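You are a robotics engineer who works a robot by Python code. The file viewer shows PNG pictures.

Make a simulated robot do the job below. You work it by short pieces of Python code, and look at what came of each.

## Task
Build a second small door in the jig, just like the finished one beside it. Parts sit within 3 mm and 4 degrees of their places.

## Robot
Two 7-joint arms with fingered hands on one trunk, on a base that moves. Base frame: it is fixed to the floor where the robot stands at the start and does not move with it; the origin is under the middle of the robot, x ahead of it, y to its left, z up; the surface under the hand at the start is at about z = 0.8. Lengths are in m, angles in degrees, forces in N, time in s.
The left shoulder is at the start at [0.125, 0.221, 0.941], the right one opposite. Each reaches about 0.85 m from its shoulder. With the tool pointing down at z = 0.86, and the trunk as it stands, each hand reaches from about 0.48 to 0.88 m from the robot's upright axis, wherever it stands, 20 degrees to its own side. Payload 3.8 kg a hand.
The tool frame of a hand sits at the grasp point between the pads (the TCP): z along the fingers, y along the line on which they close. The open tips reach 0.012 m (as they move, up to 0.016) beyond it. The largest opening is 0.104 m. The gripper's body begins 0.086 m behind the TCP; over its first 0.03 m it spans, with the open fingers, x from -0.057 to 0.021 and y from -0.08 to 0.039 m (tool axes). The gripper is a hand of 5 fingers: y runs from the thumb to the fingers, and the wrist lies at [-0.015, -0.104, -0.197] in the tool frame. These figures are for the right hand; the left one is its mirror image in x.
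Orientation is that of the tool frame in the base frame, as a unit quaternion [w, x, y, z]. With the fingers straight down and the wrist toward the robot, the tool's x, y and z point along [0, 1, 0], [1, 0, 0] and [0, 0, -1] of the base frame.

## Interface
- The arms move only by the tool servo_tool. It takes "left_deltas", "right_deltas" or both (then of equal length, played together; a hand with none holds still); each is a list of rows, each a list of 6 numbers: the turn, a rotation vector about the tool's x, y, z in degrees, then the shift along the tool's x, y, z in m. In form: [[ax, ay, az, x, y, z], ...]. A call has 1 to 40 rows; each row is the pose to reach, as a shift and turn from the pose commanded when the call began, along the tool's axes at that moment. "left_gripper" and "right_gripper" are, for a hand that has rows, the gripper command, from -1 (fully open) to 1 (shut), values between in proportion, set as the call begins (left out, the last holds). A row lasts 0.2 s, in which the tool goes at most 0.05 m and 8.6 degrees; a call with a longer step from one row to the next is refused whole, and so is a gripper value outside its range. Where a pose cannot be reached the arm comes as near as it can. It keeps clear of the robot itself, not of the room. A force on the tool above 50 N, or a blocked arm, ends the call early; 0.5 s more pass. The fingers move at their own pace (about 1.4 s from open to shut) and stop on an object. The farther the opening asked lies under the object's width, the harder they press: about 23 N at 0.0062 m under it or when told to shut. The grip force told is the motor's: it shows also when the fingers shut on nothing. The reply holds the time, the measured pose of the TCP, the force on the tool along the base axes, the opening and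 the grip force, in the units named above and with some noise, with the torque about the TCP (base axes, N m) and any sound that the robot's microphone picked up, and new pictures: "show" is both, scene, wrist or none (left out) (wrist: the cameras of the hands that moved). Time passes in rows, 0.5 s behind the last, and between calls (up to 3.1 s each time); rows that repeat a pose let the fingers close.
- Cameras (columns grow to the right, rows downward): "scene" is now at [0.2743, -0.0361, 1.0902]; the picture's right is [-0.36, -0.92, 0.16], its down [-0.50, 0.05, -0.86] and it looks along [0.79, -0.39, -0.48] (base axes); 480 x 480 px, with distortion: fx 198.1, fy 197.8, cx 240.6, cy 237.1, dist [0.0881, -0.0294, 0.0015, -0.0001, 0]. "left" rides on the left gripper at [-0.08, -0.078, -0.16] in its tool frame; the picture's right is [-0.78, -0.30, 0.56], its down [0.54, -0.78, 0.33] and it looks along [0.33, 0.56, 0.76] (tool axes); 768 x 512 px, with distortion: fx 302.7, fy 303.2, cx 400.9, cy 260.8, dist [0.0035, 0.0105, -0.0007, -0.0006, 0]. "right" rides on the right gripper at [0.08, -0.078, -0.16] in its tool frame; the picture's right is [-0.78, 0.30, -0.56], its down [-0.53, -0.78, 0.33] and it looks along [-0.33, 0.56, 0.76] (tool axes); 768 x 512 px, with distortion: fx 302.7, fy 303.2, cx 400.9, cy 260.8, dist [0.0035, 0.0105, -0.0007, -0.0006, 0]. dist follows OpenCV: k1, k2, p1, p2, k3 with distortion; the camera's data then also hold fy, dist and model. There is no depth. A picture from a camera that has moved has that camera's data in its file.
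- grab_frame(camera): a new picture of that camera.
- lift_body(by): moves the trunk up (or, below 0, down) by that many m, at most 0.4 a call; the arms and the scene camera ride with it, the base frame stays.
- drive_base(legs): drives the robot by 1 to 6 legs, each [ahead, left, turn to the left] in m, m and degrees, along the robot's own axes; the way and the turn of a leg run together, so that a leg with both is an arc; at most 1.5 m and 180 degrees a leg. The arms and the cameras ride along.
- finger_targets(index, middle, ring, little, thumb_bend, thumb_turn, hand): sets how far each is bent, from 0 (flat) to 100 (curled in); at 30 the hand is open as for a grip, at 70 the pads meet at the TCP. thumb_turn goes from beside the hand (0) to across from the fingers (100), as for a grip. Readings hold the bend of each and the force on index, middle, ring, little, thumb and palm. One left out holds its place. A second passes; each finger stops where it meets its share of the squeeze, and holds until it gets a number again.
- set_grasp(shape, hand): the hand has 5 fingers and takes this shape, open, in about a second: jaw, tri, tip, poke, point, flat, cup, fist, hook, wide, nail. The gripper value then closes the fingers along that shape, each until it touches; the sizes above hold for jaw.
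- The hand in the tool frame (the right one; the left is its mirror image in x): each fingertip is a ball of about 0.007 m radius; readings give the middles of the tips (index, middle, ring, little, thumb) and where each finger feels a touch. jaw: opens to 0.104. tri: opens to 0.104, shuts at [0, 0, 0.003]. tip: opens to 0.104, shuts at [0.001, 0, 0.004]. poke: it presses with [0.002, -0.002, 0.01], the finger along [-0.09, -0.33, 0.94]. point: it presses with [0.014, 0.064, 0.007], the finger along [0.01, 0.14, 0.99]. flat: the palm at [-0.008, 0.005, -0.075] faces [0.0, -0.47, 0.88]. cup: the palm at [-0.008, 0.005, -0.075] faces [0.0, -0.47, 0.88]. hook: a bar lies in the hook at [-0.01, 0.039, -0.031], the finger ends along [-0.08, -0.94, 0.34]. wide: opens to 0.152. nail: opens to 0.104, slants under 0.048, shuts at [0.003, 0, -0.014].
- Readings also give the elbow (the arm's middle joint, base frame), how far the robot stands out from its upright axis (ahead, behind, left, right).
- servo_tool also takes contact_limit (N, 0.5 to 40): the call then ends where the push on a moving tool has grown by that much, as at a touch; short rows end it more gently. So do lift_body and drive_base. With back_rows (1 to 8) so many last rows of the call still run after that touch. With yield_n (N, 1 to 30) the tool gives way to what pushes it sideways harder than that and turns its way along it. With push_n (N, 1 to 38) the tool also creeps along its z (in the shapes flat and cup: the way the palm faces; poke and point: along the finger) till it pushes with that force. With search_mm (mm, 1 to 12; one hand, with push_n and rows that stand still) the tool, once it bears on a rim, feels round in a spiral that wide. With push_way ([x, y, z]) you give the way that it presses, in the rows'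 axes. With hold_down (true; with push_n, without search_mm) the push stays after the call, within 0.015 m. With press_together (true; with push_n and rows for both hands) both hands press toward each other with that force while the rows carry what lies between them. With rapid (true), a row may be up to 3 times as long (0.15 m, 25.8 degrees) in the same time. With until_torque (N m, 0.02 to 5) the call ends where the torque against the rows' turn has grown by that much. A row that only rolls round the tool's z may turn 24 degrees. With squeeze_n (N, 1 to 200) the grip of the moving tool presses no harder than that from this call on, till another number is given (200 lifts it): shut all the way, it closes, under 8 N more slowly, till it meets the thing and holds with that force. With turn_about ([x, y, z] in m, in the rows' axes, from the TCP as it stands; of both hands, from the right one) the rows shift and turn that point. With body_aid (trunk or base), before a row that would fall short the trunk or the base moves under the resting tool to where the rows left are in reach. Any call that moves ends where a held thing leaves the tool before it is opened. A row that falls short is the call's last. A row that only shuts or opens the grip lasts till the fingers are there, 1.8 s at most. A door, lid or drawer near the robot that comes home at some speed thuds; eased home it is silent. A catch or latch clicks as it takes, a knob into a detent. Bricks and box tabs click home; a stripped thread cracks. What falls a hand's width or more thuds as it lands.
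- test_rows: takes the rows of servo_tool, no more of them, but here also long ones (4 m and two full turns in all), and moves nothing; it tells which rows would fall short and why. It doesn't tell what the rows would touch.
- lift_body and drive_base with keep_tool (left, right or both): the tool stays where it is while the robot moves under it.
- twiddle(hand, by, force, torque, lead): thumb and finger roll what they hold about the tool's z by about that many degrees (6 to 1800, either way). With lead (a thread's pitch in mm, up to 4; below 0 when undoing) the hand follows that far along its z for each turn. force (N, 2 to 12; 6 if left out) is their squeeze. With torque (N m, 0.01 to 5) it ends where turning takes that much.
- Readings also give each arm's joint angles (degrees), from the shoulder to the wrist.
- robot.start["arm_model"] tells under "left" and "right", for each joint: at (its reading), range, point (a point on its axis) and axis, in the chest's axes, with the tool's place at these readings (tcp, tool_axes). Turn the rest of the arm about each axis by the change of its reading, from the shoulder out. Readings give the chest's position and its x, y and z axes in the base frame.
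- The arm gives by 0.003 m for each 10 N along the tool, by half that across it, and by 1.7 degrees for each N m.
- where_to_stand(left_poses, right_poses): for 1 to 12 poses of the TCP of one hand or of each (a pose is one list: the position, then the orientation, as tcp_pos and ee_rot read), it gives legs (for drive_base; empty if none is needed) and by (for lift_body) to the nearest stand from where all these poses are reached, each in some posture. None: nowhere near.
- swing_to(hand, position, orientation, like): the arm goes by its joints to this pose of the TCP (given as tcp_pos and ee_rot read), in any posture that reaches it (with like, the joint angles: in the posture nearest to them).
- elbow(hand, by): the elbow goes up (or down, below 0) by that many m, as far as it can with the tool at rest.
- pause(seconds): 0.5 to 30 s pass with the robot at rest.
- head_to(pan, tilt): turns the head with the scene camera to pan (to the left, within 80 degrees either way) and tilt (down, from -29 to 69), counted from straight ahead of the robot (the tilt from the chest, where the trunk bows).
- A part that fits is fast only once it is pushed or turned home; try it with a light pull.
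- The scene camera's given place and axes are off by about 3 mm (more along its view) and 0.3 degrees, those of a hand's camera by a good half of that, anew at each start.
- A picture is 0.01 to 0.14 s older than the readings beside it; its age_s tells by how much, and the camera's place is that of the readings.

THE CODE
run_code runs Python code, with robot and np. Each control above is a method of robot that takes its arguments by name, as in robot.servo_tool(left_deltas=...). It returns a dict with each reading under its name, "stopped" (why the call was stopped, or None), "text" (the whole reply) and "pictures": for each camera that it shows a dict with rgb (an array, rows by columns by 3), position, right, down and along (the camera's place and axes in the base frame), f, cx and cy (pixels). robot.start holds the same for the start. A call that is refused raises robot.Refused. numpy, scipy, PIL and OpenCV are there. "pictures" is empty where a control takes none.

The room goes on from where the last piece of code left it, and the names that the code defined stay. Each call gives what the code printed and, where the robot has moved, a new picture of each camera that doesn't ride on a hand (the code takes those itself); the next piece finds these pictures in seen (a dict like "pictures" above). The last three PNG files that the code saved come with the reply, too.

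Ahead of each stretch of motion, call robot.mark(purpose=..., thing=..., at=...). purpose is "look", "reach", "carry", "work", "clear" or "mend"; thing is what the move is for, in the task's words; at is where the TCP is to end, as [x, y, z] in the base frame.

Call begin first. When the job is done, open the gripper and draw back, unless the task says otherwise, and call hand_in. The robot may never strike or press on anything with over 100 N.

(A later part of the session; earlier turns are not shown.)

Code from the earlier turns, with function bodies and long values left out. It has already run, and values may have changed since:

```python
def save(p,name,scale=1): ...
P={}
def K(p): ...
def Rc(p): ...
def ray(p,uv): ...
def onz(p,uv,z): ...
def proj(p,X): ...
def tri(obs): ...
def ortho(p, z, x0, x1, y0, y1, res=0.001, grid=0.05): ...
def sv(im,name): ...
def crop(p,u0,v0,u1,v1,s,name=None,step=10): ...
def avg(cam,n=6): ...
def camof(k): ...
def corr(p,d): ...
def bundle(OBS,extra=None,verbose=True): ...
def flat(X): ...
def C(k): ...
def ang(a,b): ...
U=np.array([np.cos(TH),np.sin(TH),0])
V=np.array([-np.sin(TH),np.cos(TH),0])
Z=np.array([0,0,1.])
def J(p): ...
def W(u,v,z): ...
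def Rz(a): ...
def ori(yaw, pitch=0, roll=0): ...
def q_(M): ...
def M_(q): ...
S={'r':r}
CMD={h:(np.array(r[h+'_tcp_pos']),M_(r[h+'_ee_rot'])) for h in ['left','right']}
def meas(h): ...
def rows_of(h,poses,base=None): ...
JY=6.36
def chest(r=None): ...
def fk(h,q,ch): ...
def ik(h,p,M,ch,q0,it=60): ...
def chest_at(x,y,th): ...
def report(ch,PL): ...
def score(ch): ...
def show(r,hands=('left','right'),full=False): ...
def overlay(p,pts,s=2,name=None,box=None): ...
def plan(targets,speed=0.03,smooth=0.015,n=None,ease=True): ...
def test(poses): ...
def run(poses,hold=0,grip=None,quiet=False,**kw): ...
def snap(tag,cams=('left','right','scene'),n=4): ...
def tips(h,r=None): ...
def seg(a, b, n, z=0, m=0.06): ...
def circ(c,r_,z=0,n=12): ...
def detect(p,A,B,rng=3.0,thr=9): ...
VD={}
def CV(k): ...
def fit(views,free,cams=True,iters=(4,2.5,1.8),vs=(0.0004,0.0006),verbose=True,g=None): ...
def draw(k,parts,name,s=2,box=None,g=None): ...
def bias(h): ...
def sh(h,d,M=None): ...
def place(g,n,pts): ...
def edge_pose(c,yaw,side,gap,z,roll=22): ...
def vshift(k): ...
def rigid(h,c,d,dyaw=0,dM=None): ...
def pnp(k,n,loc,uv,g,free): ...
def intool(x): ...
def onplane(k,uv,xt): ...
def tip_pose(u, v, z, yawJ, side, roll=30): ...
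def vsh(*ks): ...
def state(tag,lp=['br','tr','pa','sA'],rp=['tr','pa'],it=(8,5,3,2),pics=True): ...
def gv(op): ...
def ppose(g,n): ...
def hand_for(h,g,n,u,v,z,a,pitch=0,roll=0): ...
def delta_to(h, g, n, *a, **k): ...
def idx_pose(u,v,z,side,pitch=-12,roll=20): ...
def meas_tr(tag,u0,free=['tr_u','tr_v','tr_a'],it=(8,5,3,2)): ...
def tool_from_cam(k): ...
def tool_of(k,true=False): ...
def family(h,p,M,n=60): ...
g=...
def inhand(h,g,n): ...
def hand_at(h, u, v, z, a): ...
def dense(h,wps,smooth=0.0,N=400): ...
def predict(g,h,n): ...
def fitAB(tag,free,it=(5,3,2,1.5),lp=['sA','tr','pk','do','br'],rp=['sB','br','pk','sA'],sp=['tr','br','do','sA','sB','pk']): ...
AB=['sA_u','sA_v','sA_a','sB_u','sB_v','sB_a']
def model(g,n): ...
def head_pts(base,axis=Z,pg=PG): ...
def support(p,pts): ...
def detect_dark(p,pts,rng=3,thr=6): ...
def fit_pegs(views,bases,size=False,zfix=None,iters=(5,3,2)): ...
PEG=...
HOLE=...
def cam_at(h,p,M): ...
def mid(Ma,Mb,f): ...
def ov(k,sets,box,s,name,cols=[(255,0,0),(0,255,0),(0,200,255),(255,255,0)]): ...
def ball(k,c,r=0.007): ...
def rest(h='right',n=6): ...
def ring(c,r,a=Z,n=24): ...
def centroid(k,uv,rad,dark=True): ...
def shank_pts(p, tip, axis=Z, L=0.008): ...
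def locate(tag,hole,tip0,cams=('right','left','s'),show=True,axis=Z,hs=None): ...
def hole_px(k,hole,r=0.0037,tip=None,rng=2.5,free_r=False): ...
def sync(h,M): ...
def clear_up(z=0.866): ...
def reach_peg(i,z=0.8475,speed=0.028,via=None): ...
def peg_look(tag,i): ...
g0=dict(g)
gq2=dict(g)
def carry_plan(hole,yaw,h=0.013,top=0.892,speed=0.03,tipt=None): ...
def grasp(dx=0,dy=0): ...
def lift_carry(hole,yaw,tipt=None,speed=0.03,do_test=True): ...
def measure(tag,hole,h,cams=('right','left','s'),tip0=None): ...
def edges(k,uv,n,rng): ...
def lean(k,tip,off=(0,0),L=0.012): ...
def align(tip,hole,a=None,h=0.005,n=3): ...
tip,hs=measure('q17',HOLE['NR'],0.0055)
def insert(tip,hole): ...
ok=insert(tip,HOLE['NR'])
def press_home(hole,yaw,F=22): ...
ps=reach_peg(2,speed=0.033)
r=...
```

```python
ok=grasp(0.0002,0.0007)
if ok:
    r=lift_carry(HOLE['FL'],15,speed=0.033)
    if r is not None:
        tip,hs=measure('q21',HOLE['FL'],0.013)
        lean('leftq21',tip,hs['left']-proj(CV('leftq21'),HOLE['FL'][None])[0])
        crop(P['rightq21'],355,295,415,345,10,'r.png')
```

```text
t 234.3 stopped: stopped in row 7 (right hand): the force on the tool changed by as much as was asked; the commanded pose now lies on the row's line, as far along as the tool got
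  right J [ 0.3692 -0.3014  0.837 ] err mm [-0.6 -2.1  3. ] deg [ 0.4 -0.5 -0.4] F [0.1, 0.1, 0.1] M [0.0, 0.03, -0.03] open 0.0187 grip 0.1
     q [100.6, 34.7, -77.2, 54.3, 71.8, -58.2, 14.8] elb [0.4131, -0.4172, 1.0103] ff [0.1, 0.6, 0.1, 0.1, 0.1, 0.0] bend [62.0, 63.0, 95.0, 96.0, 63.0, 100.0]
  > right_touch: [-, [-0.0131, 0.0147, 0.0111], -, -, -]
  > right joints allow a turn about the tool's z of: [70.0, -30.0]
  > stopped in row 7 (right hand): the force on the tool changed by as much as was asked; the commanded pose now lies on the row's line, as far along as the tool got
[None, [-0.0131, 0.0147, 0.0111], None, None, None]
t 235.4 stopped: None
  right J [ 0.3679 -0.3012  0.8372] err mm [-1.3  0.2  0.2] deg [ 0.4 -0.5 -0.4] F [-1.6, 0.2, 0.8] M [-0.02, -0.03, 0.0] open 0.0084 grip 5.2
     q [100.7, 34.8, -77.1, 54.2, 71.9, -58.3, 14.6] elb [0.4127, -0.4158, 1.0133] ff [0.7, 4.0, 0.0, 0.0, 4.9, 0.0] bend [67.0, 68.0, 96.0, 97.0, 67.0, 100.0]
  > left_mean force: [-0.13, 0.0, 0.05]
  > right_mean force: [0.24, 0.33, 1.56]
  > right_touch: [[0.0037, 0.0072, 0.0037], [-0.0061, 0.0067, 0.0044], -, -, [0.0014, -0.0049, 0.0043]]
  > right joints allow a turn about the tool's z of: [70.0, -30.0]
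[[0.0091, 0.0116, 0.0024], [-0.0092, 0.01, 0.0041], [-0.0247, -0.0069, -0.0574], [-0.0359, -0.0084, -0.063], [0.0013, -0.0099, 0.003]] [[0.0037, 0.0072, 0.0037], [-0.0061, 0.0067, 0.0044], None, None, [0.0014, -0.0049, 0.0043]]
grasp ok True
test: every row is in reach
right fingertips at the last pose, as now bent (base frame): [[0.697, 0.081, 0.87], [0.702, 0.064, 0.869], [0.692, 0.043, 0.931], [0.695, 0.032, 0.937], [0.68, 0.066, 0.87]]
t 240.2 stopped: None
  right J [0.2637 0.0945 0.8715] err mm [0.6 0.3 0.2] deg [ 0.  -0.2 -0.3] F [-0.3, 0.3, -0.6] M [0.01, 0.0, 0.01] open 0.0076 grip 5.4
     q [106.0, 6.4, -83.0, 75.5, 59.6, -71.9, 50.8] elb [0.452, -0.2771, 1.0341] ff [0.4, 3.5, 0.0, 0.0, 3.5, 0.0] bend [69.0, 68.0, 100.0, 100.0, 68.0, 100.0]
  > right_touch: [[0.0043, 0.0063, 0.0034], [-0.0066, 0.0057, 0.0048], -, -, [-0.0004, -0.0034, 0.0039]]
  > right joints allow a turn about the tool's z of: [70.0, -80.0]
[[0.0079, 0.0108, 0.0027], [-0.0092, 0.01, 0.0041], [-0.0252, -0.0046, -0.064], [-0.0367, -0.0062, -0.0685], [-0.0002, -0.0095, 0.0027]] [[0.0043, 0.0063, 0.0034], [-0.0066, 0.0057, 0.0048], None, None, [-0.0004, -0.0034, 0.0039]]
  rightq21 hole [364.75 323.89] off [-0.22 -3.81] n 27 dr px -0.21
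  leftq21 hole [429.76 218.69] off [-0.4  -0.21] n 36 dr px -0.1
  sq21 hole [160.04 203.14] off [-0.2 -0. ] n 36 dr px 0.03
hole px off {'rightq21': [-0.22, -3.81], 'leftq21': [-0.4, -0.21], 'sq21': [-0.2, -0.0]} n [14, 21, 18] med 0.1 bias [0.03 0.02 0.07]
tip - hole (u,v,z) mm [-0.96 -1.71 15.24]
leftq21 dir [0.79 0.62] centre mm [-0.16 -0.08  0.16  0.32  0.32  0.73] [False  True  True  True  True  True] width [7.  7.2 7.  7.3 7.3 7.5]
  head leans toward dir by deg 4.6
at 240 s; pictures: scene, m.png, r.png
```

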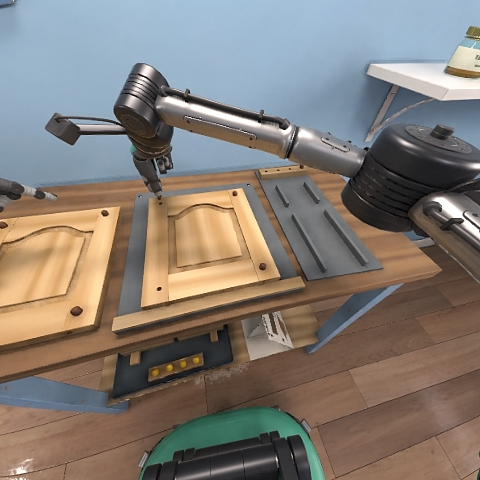

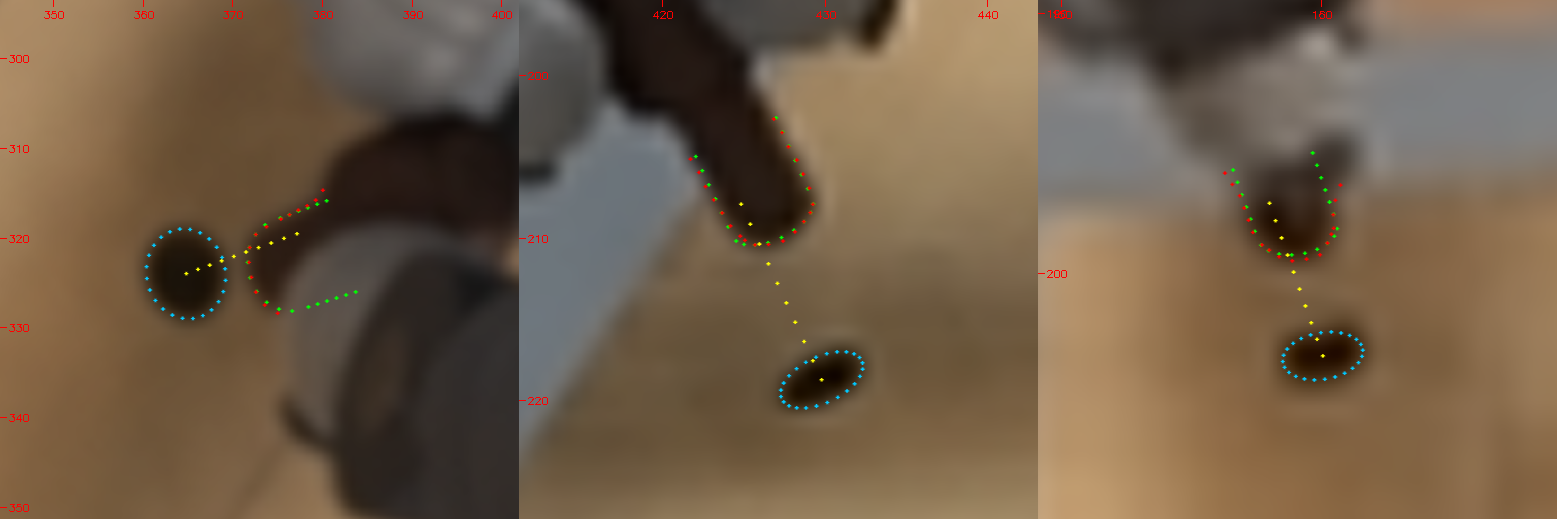

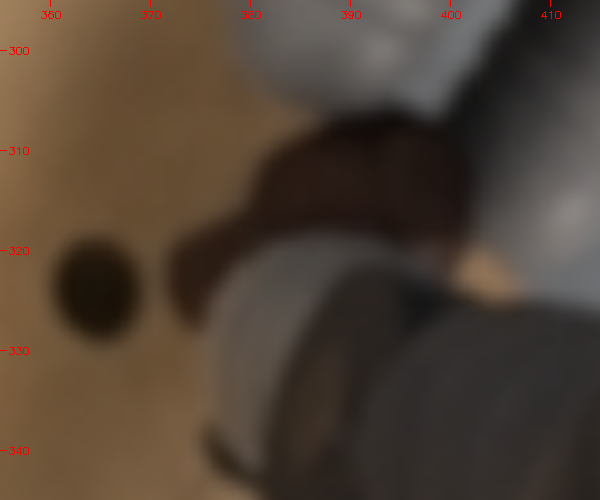

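```python
r=align(tip,HOLE['FL'],Z+0.045*U+0.055*V,h=0.006)
tip,hs=measure('q22',HOLE['FL'],0.0055)
lean('leftq22',tip,hs['left']-proj(CV('leftq22'),HOLE['FL'][None])[0])
```

```text
t 241.2 stopped: None
  right J [0.2641 0.095  0.862 ] err mm [1.3 0.5 0.1] deg [ 0.2 -0.2 -0.2] F [-0.6, -0.4, 0.3] M [-0.01, 0.02, 0.0] open 0.0076 grip 4.7
     q [103.8, 9.3, -83.3, 79.9, 55.9, -68.1, 54.5] elb [0.4512, -0.2933, 1.0203] ff [0.5, 3.5, 0.0, 0.1, 3.3, 0.1] bend [69.0, 68.0, 100.0, 100.0, 68.0, 100.0]
  > right_touch: [[0.0042, 0.0058, 0.0035], [-0.006, 0.0056, 0.0033], -, -, [0.0, -0.0043, 0.0041]]
  > right joints allow a turn about the tool's z of: [70.0, -90.0]
  rightq22 hole [372.57 326.25] off [-0.9  -1.93] n 17 dr px -0.04
  leftq22 hole [429.93 218.85] off [-0.26 -0.1 ] n 25 dr px -0.14
  sq22 hole [160.1  203.18] off [-0.14  0.04] n 23 dr px -0.05
hole px off {'rightq22': [-0.9, -1.93], 'leftq22': [-0.26, -0.1], 'sq22': [-0.14, 0.04]} n [9, 21, 16] med 0.08 bias [-0.05  0.05 -0.09]
tip - hole (u,v,z) mm [0.53 0.83 6.34]
leftq22 dir [0.78 0.63] centre mm [ 0.08  0.08  0.08  0.08 -0.08 -0.16] [False  True  True  True  True  True] width [7.2 7.2 7.2 7.2 7.2 8. ]
  head leans toward dir by deg -1.7
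at 241 s; pictures: scene, m.png
```

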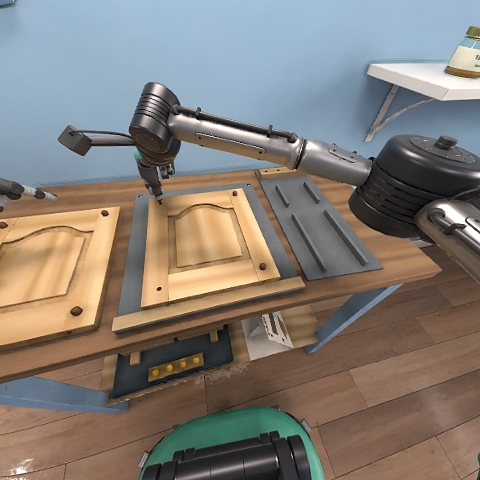

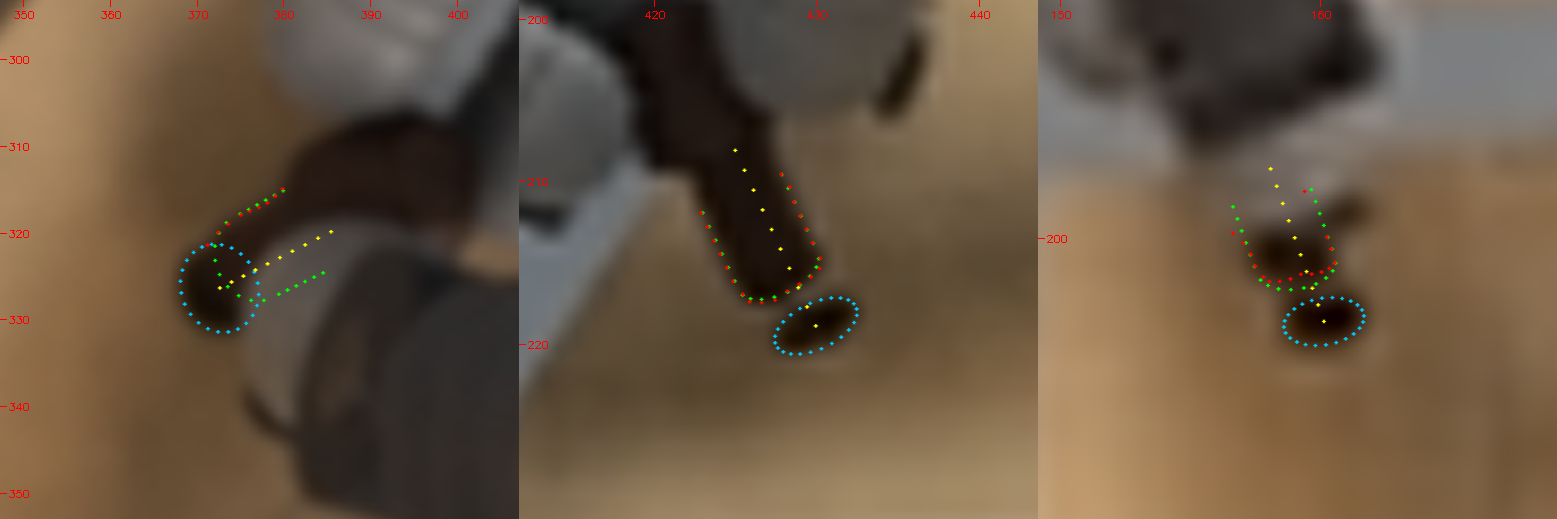

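```python
def insert(tip,hole):
    d=hole-tip; h=-d[2]; c=d*[1,1,0]; M=CMD['right'][1]; zrim=meas('right')[0][2]-h
    zs=[0.001,h-0.0025,h-0.0005,h+0.002,h+0.005,h+0.008,h+0.011,h+0.014]
    r=run({'right':[sh('right',c-Z*z) for z in zs]},contact_limit=3); CMD['right']=(CMD['right'][0],M)
    dep=zrim-r['right_tcp_pos'][2]; print('depth mm',round(dep*1000,1),r.get('right_touch'))
    if dep<0.003: return False
    robot.mark(purpose='work',thing='peg',at=[float(x) for x in hole+Z*0.011])
    r=run({'right':[CMD['right']]*6},push_n=8,squeeze_n=9); CMD['right']=(CMD['right'][0],M)
    print('depth mm',round((zrim-r['right_tcp_pos'][2])*1000,1),r['right_fingertips'],r.get('right_touch'))
    return True
ok=insert(tip,HOLE['FL']); print(ok)
snap('q23',n=4); VD['leftq23']=np.array(VD['leftq12'])
crop(P['rightq23'],340,280,420,360,7,'r.png'); ov('leftq23',[head_pts(HOLE['FL'])[::3]],(400,185,455,240),11,'l.png')
```

```text
t 243.1 stopped: stopped in row 7 (right hand): the force on the tool changed by as much as was asked; the commanded pose now lies on the row's line, as far along as the tool got
  right J [0.2643 0.094  0.8504] err mm [2.  0.4 8.9] deg [ 0.3 -0.1 -0.2] F [0.2, 0.5, -0.7] M [-0.01, -0.02, -0.03] open 0.008 grip 7.4
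     q [102.6, 9.5, -83.6, 80.1, 54.8, -67.4, 54.7] elb [0.4489, -0.2936, 1.0137] ff [1.8, 3.6, 0.0, 0.1, 4.5, 0.1] bend [68.0, 69.0, 100.0, 100.0, 68.0, 100.0]
  > right_touch: [[0.0054, 0.0073, 0.0033], [-0.005, 0.0064, 0.0031], -, -, [0.0001, -0.0045, 0.0031]]
  > right joints allow a turn about the tool's z of: [70.0, -90.0]
  > stopped in row 7 (right hand): the force on the tool changed by as much as was asked; the commanded pose now lies on the row's line, as far along as the tool got
depth mm 5.3 [[0.0054, 0.0073, 0.0033], [-0.005, 0.0064, 0.0031], None, None, [0.0001, -0.0045, 0.0031]]
t 244.7 stopped: None
  right J [0.2632 0.0949 0.8442] err mm [-1.1  0.8 -6.2] deg [ 0.3 -0.5 -0.2] F [0.1, -0.2, 4.4] M [0.01, -0.01, -0.02] open 0.008 grip 9.1
     q [101.9, 9.5, -83.9, 80.0, 53.9, -66.8, 55.0] elb [0.4508, -0.2924, 1.0121] ff [3.5, 5.8, 0.1, 0.0, 7.9, 0.0] bend [69.0, 70.0, 100.0, 100.0, 67.0, 100.0]
  > left_mean force: [-0.11, -0.03, 0.06]
  > right_mean force: [-0.1, -0.08, 3.89]
  > right_touch: [[0.0044, 0.0067, 0.0035], [-0.0053, 0.0052, 0.0027], -, -, [-0.0006, -0.0049, 0.0026]]
  > right joints allow a turn about the tool's z of: [70.0, -90.0]
depth mm 11.5 [[0.0084, 0.0102, 0.0028], [-0.0088, 0.0082, 0.003], [-0.0255, -0.0044, -0.0652], [-0.0368, -0.0057, -0.0693], [-0.0002, -0.01, 0.0027]] [[0.0044, 0.0067, 0.0035], [-0.0053, 0.0052, 0.0027], None, None, [-0.0006, -0.0049, 0.0026]]
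True
at 245 s; pictures: scene, r.png, l.png
```

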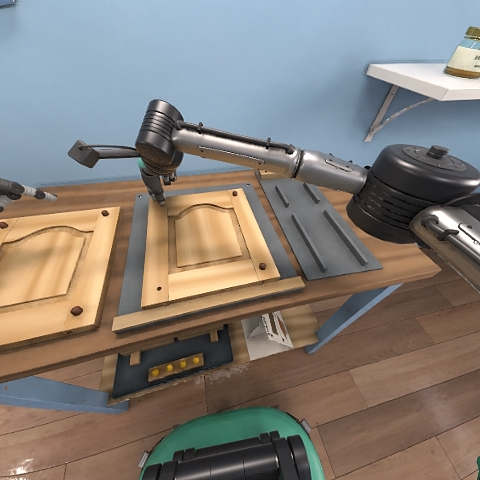

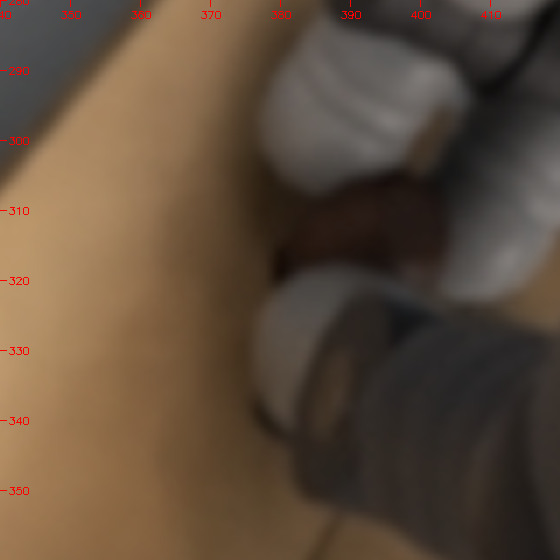

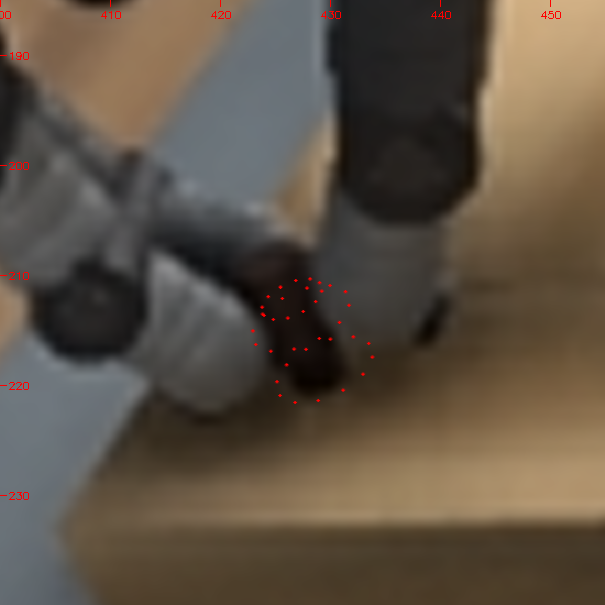

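```python
def press_home(hole,yaw,F=22,dy=0.004,ztop=0.8625):
    sync('right',CMD['right'][1]); pm=meas('right')[0]; p0,M0=CMD['right']; Mt=ori(JY+yaw)
    y=Mt[:,1]*dy; op=S['r']['right_opening']+0.008
    rows=[(np.r_[p0[:2],pm[2]],M0),(np.r_[p0[:2],pm[2]+0.005],M0),(np.r_[p0[:2],ztop-0.004]+y*0.3,mid(M0,Mt,0.5)),(np.r_[p0[:2],ztop]+y,Mt)]
    r=run({'right':rows},grip={'right':gv(op)})
    if r['stopped'] or r['right_tcp_pos'][2]<ztop-0.0025: print('check'); return
    r=run({'right':[CMD['right']]},grip={'right':1.0},squeeze_n=15,quiet=True)
    print(J(tips('right'))[[0,1,4]].round(4),'hole',J(hole).round(4),r.get('right_touch'))
    if r['stopped'] or r.get('right_touch'): print('check'); return
    r=run({'right':[CMD['right']]*11},push_n=F); CMD['right']=(CMD['right'][0],Mt)
    print(r['right_fingertips'], r.get('right_touch'),J(tips('right'))[[0,1,4]].round(4))
    return r
r=press_home(HOLE['FL'],15,dy=0.0045)
snap('q24',n=4); VD['leftq24']=np.array(VD['leftq12']); VD['sq24']=np.array(VD['sq12'])
fit({'leftq24':['sAo','tre','bre','sBo','do']},[],cams=False,iters=(3,2,1.5),vs=(0.002,0.004),g=g)
crop(P['rightq24'],340,280,420,360,7,'r.png'); ov('leftq24',[head_pts(HOLE['FL'])[::3]],(400,185,455,240),11,'l.png')
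```

```text
cmd [0.2644 0.0947 0.8426] meas [0.2632 0.0949 0.8442]
t 246.0 stopped: None
  right J [0.2698 0.0952 0.8625] err mm [ 1.  -0.7  0. ] deg [ 0.1 -0.2 -0.3] F [-0.2, -0.1, 0.7] M [0.0, -0.01, 0.01] open 0.0153 grip 0.1
     q [104.5, 5.7, -82.6, 74.0, 58.2, -71.1, 50.0] elb [0.4522, -0.2742, 1.0271] ff [0.0, 0.0, 0.1, 0.0, 0.1, 0.0] bend [65.0, 65.0, 99.0, 100.0, 64.0, 100.0]
  > right joints allow a turn about the tool's z of: [60.0, -80.0]
[[0.2728 0.1051 0.859 ]
 [0.2761 0.0872 0.86  ]
 [0.2661 0.0942 0.8602]] hole [0.2651 0.0942 0.832 ] None
t 249.8 stopped: None
  right J [0.2663 0.0977 0.8526] err mm [-2.4  1.9 -9.9] deg [ 0.8 -0.9 -0.2] F [-4.9, -1.6, 23.4] M [0.02, 0.11, 0.01] open 0.0 grip 15.1
     q [102.9, 5.9, -83.0, 74.6, 56.6, -69.7, 50.9] elb [0.4515, -0.2755, 1.0154] ff [0.0, 0.0, 0.1, 0.1, 33.7, 0.0] bend [70.0, 71.0, 100.0, 100.0, 70.0, 100.0]
  > left_mean force: [0.07, -0.08, -0.08]
  > right_mean force: [-2.79, -0.82, 15.44]
  > right_touch: [-, -, -, -, [0.002, 0.0003, 0.0079]]
  > right joints allow a turn about the tool's z of: [60.0, -80.0]
  > heard: snap
[[0.0101, 0.0048, 0.0033], [-0.0101, 0.0024, 0.0024], [-0.0249, -0.0057, -0.0651], [-0.0362, -0.006, -0.0702], [-0.0007, 0.001, 0.0015]] [None, None, None, None, [0.002, 0.0003, 0.0079]] [[0.2685 0.1088 0.8495]
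 [0.2713 0.0886 0.8502]
 [0.2675 0.0973 0.8511]]
leftq24 view mm [-0.9 -0.9 -0.2] deg [-0.17  0.03 -0.13] {'sAo': (43, 0.35), 'tre': (13, 0.12), 'bre': (28, 0.13), 'sBo': (53, 0.22), 'do': (29, 0.23)}
{}
at 250 s; pictures: scene, r.png, l.png
```

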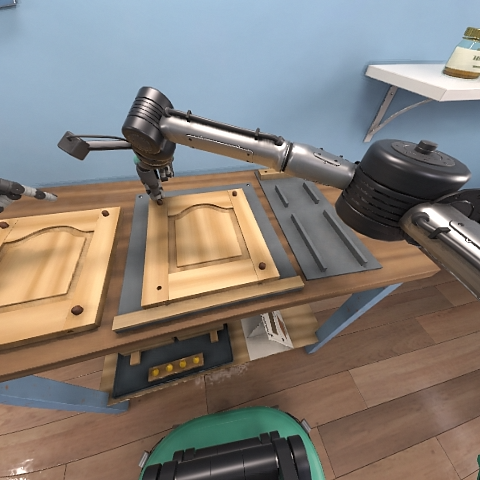

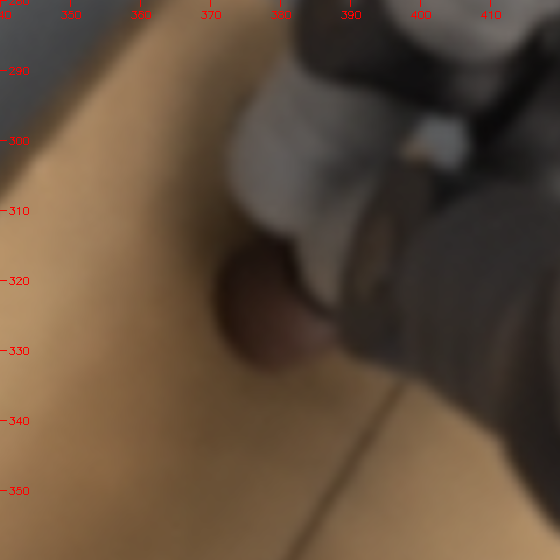

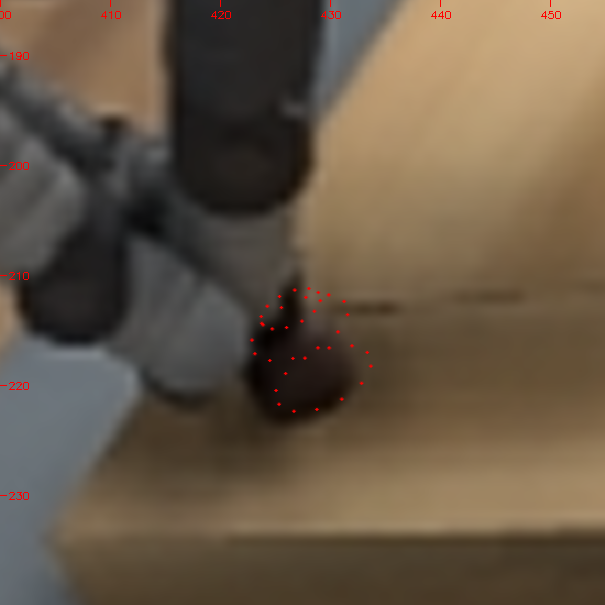

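```python
sync('right',ori(JY+15))
r=clear_up(); show(r,['right'])
ps=reach_peg(3,speed=0.035); print([J(p).round(3).tolist() for p,_ in ps['right']])
if 'every row' in test(ps)['text']:
    robot.mark(purpose='reach',thing='peg',at=[float(x) for x in PEG[3]+Z*0.011])
    r=run(ps,grip={'right':gv(0.020)},hold=1)
    b,p,M=peg_look('q25',3)
    crop(P['leftq25'],400,70,730,260,4,'l.png')
    fit({'leftq25':['sAo','tre','bre','sBo','do'],'sq25':['sAo','tre','bre','sBo','do']},AB,cams=False,iters=(3,2,1.5),vs=(0.002,0.004),g=g)
    gq=dict(g); g.update(g0); print({k:round(float(gq[k]-gq2[k])*(1000 if k[-1]!='a' else 1),3) for k in AB})
```

```text
cmd [0.2694 0.0956 0.838 ] meas [0.2663 0.0977 0.8526]
t 250.9 stopped: None
  right J [0.2682 0.0963 0.8663] err mm [-1.2  0.8  0.3] deg [ 0.2 -0.4 -0.3] F [0.6, 0.3, -0.5] M [0.02, -0.02, 0.0] open 0.0 grip 15.3
     q [104.2, 5.5, -81.6, 74.1, 57.8, -71.8, 49.7] elb [0.4521, -0.2725, 1.024] ff [0.0, 0.0, 0.0, 0.0, 0.1, 0.0] bend [70.0, 71.0, 100.0, 100.0, 70.0, 100.0]
  > right joints allow a turn about the tool's z of: [60.0, -80.0]
[[0.271, 0.089, 0.867], [0.275, 0.073, 0.869], [0.28, 0.048, 0.872], [0.287, 0.017, 0.876], [0.294, -0.015, 0.88], [0.302, -0.047, 0.884], [0.309, -0.079, 0.884], [0.316, -0.111, 0.883], [0.323, -0.143, 0.882], [0.33, -0.175, 0.881], [0.338, -0.207, 0.88], [0.345, -0.239, 0.878], [0.352, -0.27, 0.877], [0.359, -0.3, 0.876], [0.364, -0.322, 0.87], [0.367, -0.335, 0.862], [0.368, -0.339, 0.853], [0.368, -0.339, 0.848]]
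test: every row is in reach
right fingertips at the last pose, as now bent (base frame): [[0.841, -0.342, 0.844], [0.841, -0.362, 0.844], [0.834, -0.378, 0.913], [0.834, -0.39, 0.917], [0.838, -0.352, 0.846]]
t 254.9 stopped: None
  right J [ 0.3644 -0.3404  0.8474] err mm [-3.2 -1.1 -0.1] deg [ 0.3 -0.3 -0.2] F [-0.3, 0.7, 0.4] M [-0.01, 0.01, 0.01] open 0.0211 grip 0.1
     q [99.5, 36.0, -72.0, 50.4, 72.4, -60.0, 7.6] elb [0.4099, -0.425, 1.0112] ff [0.1, 0.1, 0.0, 0.1, 0.0, 0.0] bend [62.0, 63.0, 95.0, 96.0, 61.0, 100.0]
  > right joints allow a turn about the tool's z of: [70.0, -30.0]
n 24 med 0.09 [[0.3666, -0.3411, 0.8271]] {'r': 0.0062, 'h1': 0.0079, 'r2': 0.0038, 'H': 0.0108}
peg in tool (cam-based) [-0.6  2.8 18.4]
leftq25 view mm [-2.8  0.1  1.5] deg [ 0.04  0.16 -0.02] {'sAo': (57, 0.15), 'tre': (16, 0.04), 'bre': (28, 0.25), 'sBo': (53, 0.18), 'do': (33, 0.13)}
sq25 view mm [-0.4  0.  -0.9] deg [0.01 0.08 0.01] {'sAo': (64, 0.15), 'tre': (16, 0.08), 'bre': (28, 0.09), 'sBo': (60, 0.21), 'do': (42, 0.13)}
{'sA_u': 0.1468, 'sA_v': 0.0801, 'sA_a': 0.0579, 'sB_u': 0.1461, 'sB_v': -0.0807, 'sB_a': 180.0282}
{'sA_u': 0.291, 'sA_v': 0.157, 'sA_a': 0.063, 'sB_u': 0.073, 'sB_v': -0.506, 'sB_a': -0.073}
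at 255 s; pictures: scene, r.png, l.png
```

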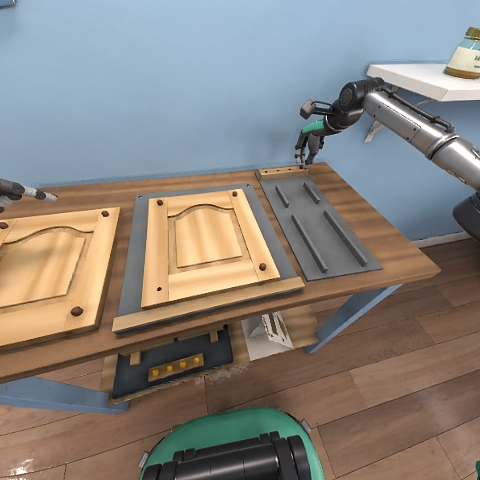

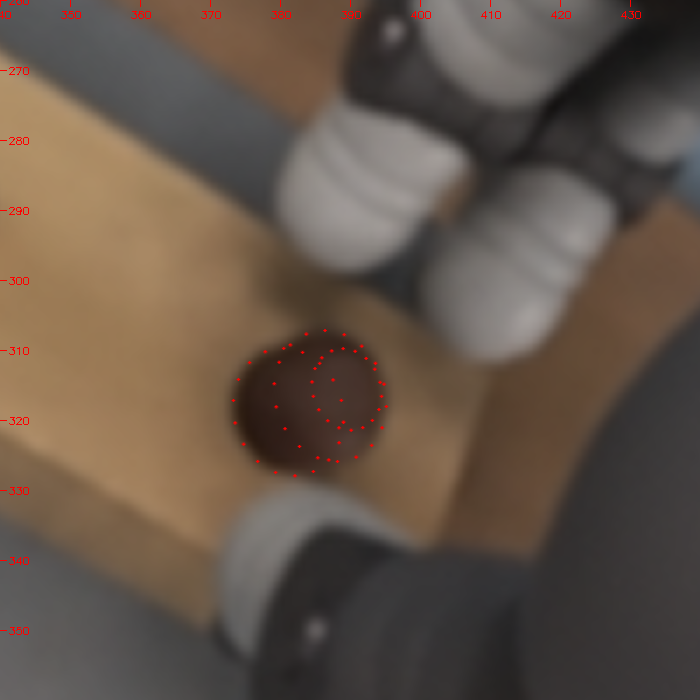

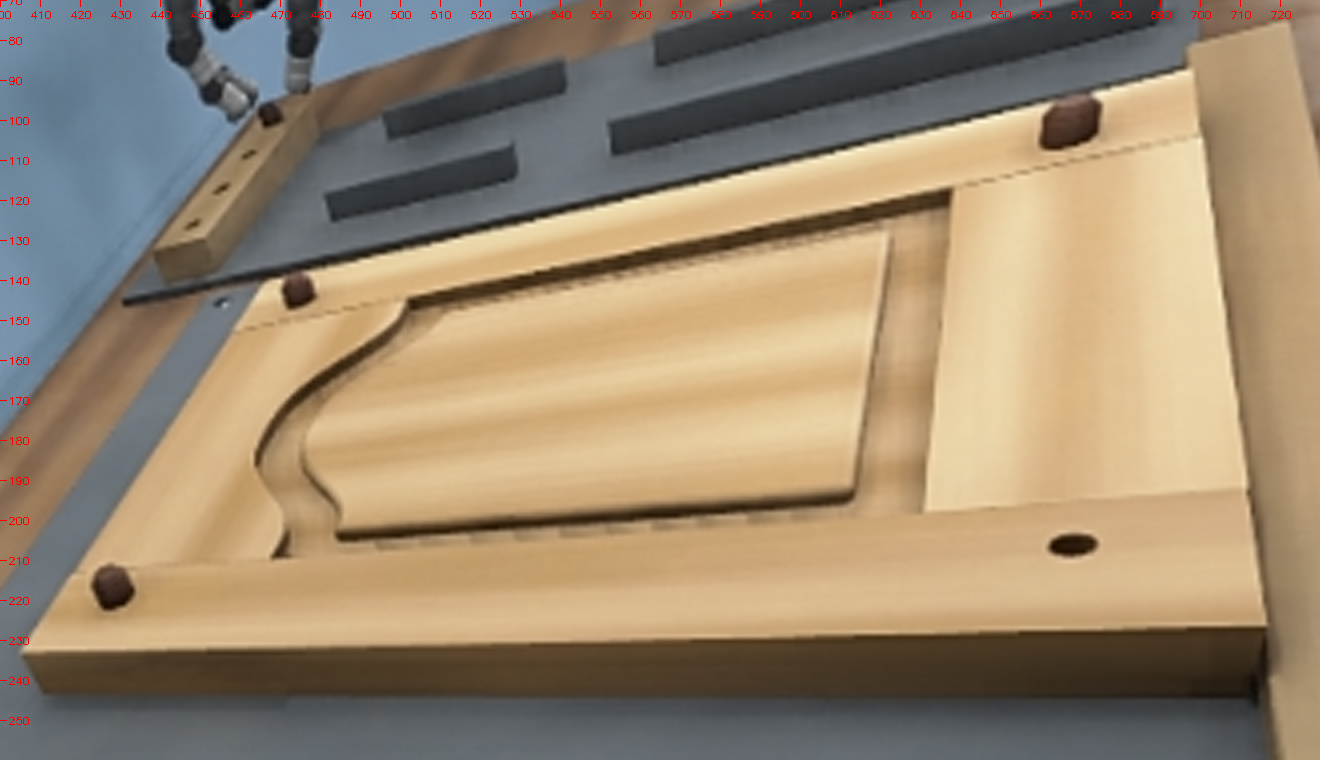

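```python
ok=grasp(-0.0003,0.0013)
if ok:
    r=lift_carry(HOLE['NL'],45,speed=0.036)
    if r is not None:
        tip,hs=measure('q26',HOLE['NL'],0.013)
        lean('leftq26',tip,hs['left']-proj(CV('leftq26'),HOLE['NL'][None])[0])
        crop(P['rightq26'],355,295,415,345,10,'r.png')
```

```text
t 256.8 stopped: stopped in row 7 (right hand): the force on the tool changed by as much as was asked; the commanded pose now lies on the row's line, as far along as the tool got
  right J [ 0.3674 -0.3396  0.8365] err mm [-1.5  0.   2.5] deg [ 0.2 -0.3 -0.2] F [0.5, 0.0, 2.7] M [-0.02, -0.02, -0.01] open 0.0209 grip 0.0
     q [98.5, 35.4, -71.9, 49.5, 72.1, -58.9, 7.2] elb [0.4091, -0.4187, 1.0079] ff [0.1, 2.0, 0.0, 0.0, 0.0, 0.0] bend [62.0, 63.0, 95.0, 96.0, 61.0, 100.0]
  > right_touch: [-, [-0.013, 0.0144, 0.0112], -, -, -]
  > right joints allow a turn about the tool's z of: [70.0, -20.0]
  > stopped in row 7 (right hand): the force on the tool changed by as much as was asked; the commanded pose now lies on the row's line, as far along as the tool got
[None, [-0.013, 0.0144, 0.0112], None, None, None]
t 258.1 stopped: None
  right J [ 0.3641 -0.3412  0.8381] err mm [-3.3 -1.5  1.6] deg [ 0.3 -0.1 -0.4] F [-0.1, -0.8, 1.9] M [-0.01, 0.01, 0.02] open 0.0082 grip 7.6
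     q [98.5, 35.7, -71.8, 49.8, 72.2, -59.1, 7.3] elb [0.4105, -0.4206, 1.0097] ff [1.0, 4.7, 0.0, 0.1, 7.0, 0.0] bend [68.0, 68.0, 98.0, 98.0, 67.0, 100.0]
  > left_mean force: [-0.25, -0.32, 0.01]
  > right_mean force: [0.06, -0.29, 2.48]
  > right_touch: [[0.0038, 0.0056, 0.0035], [-0.0058, 0.0056, 0.0036], -, -, [0.0005, -0.005, 0.0044]]
  > right joints allow a turn about the tool's z of: [70.0, -20.0]
[[0.0081, 0.0107, 0.0032], [-0.0092, 0.0103, 0.0043], [-0.0252, -0.007, -0.0591], [-0.036, -0.0079, -0.0658], [0.0014, -0.0099, 0.0032]] [[0.0038, 0.0056, 0.0035], [-0.0058, 0.0056, 0.0036], None, None, [0.0005, -0.005, 0.0044]]
grasp ok True
test: every row is in reach
right fingertips at the last pose, as now bent (base frame): [[0.454, 0.056, 0.869], [0.466, 0.044, 0.868], [0.468, 0.021, 0.931], [0.475, 0.013, 0.937], [0.445, 0.036, 0.868]]
t 263.6 stopped: None
  right J [0.0268 0.0953 0.8718] err mm [1.1 2.  0.5] deg [-0.  -0.4 -0.3] F [-0.4, -0.6, -0.3] M [0.01, 0.0, -0.01] open 0.0078 grip 4.8
     q [99.4, 24.7, -77.8, 126.9, 61.7, -77.3, 50.7] elb [0.4335, -0.372, 1.0039] ff [0.7, 4.0, 0.2, 0.0, 3.7, 0.0] bend [69.0, 68.0, 100.0, 100.0, 67.0, 100.0]
  > right_touch: [[0.0038, 0.006, 0.004], [-0.0067, 0.0057, 0.0037], -, -, [0.0003, -0.0041, 0.0025]]
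  > right joints allow a turn about the tool's z of: [140.0, -210.0]
[[0.0079, 0.0095, 0.0028], [-0.0092, 0.0089, 0.0035], [-0.0248, -0.0036, -0.0649], [-0.0369, -0.0064, -0.0694], [-0.0001, -0.0106, 0.0029]] [[0.0038, 0.006, 0.004], [-0.0067, 0.0057, 0.0037], None, None, [0.0003, -0.0041, 0.0025]]
  rightq26 hole [365.47 324.16] off [ 1.1  -2.69] n 24 dr px -0.13
  leftq26 hole [668.03 205.9 ] off [ 0.94 -0.25] n 36 dr px 0.09
  sq26 hole [158.88 288.65] off [-0.13 -0.18] n 30 dr px -0.08
hole px off {'rightq26': [1.1, -2.69], 'leftq26': [0.94, -0.25], 'sq26': [-0.13, -0.18]} n [13, 16, 4] med 0.18 bias [-0.04  0.12  0.05]
tip - hole (u,v,z) mm [-1.36 -1.91 14.31]
leftq26 dir [ 1.   -0.07] centre mm [-0.19  0.04  0.34 -0.72 -0.57  0.72] [False  True  True False False False] width [7.4 7.5 7.7 6.  8.3 6. ]
at 264 s; pictures: scene, m.png, r.png
```

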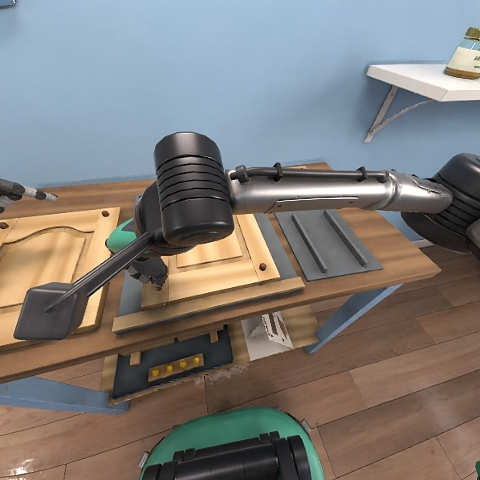

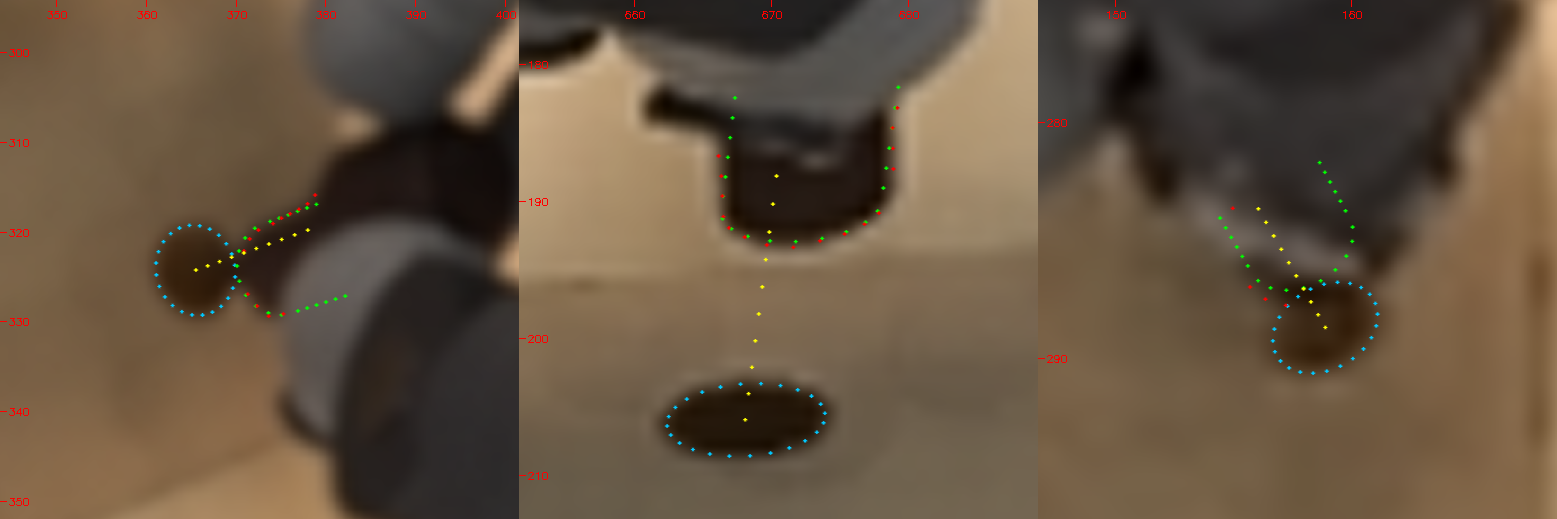

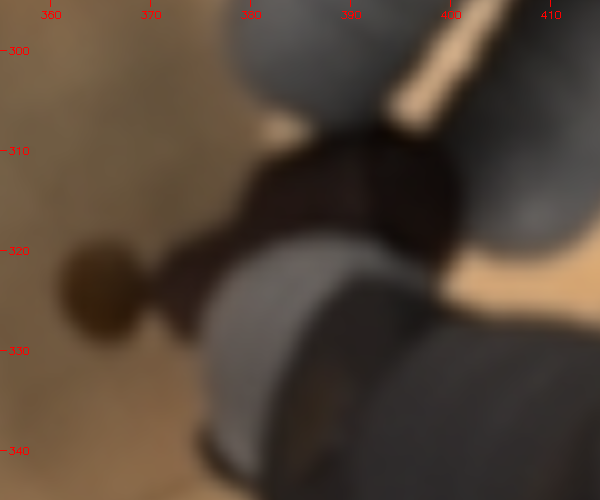

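```python
r=align(tip,HOLE['NL'],Z+0.05*U+0.06*V,h=0.006)
tip,hs=measure('q27',HOLE['NL'],0.006,cams=('right','left'))
lean('leftq27',tip,hs['left']-proj(CV('leftq27'),HOLE['NL'][None])[0])
```

```text
t 264.9 stopped: None
  right J [0.0266 0.0947 0.8635] err mm [0.9 1.1 0.7] deg [ 0.4 -0.2 -0.3] F [0.3, 0.2, 0.1] M [0.03, 0.01, -0.02] open 0.0078 grip 5.1
     q [96.6, 27.7, -78.9, 130.6, 55.2, -73.4, 52.6] elb [0.4264, -0.3863, 0.9926] ff [0.8, 3.8, 0.1, 0.1, 3.6, 0.0] bend [69.0, 68.0, 100.0, 100.0, 67.0, 100.0]
  > right_touch: [[0.0043, 0.0063, 0.0039], [-0.0053, 0.0054, 0.0037], -, -, [0.0, -0.0058, 0.0023]]
  > right joints allow a turn about the tool's z of: [120.0, -210.0]
  rightq27 hole [371.3  326.29] off [ 0.33 -3.54] n 16 dr px -0.03
  leftq27 hole [668.02 206.2 ] off [ 1.05 -0.17] n 30 dr px 0.09
hole px off {'rightq27': [0.33, -3.54], 'leftq27': [1.05, -0.17]} n [9, 17] med 0.06 bias [0.03 0.22]
tip - hole (u,v,z) mm [-0.46  0.21  6.32]
leftq27 dir [ 1.   -0.07] centre mm [ 0.    0.    0.08  0.23 -1.86  0.04] [False  True  True False False False] width [7.3 7.5 7.5 7.9 5.8 4.6]
at 265 s; pictures: scene, m.png
```

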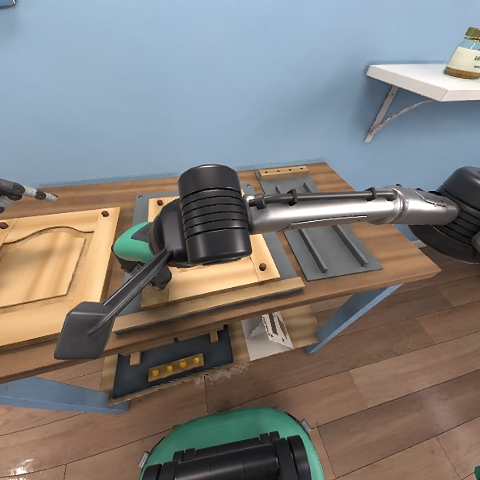

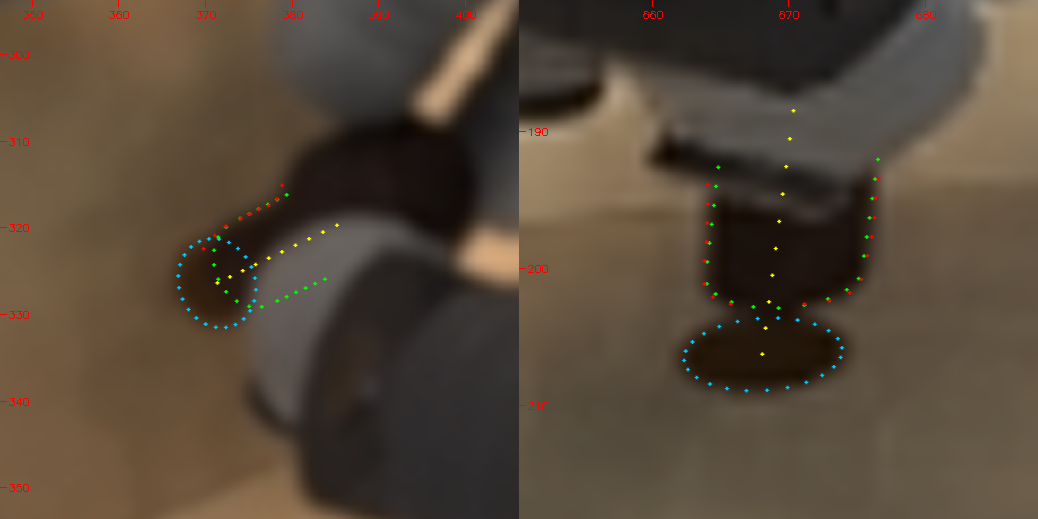

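```python
ok=insert(tip,HOLE['NL']); print(ok)
snap('q28',n=4); VD['leftq28']=np.array(VD['leftq12'])
crop(P['rightq28'],340,280,420,360,7,'r.png'); ov('leftq28',[head_pts(HOLE['NL'])[::3]],(635,160,705,230),9,'l.png')
```

```text
t 266.5 stopped: stopped in row 6 (right hand): the force on the tool changed by as much as was asked; the commanded pose now lies on the row's line, as far along as the tool got
  right J [0.0274 0.0954 0.8568] err mm [ 1.2  2.  14.4] deg [ 0.3 -0.3 -0.3] F [-0.2, 0.1, -1.4] M [0.01, 0.01, 0.02] open 0.0081 grip 6.3
     q [95.9, 27.7, -79.5, 130.4, 54.2, -73.1, 52.5] elb [0.4258, -0.3825, 0.9881] ff [1.2, 4.3, 0.0, 0.0, 5.3, 0.0] bend [69.0, 70.0, 100.0, 100.0, 67.0, 100.0]
  > right_touch: [[0.0048, 0.0055, 0.0033], [-0.0055, 0.0049, 0.0028], -, -, [0.0016, -0.0052, 0.0024]]
  > right joints allow a turn about the tool's z of: [120.0, -210.0]
  > stopped in row 6 (right hand): the force on the tool changed by as much as was asked; the commanded pose now lies on the row's line, as far along as the tool got
depth mm 0.4 [[0.0048, 0.0055, 0.0033], [-0.0055, 0.0049, 0.0028], None, None, [0.0016, -0.0052, 0.0024]]
False
at 266 s; pictures: scene, r.png, l.png
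```

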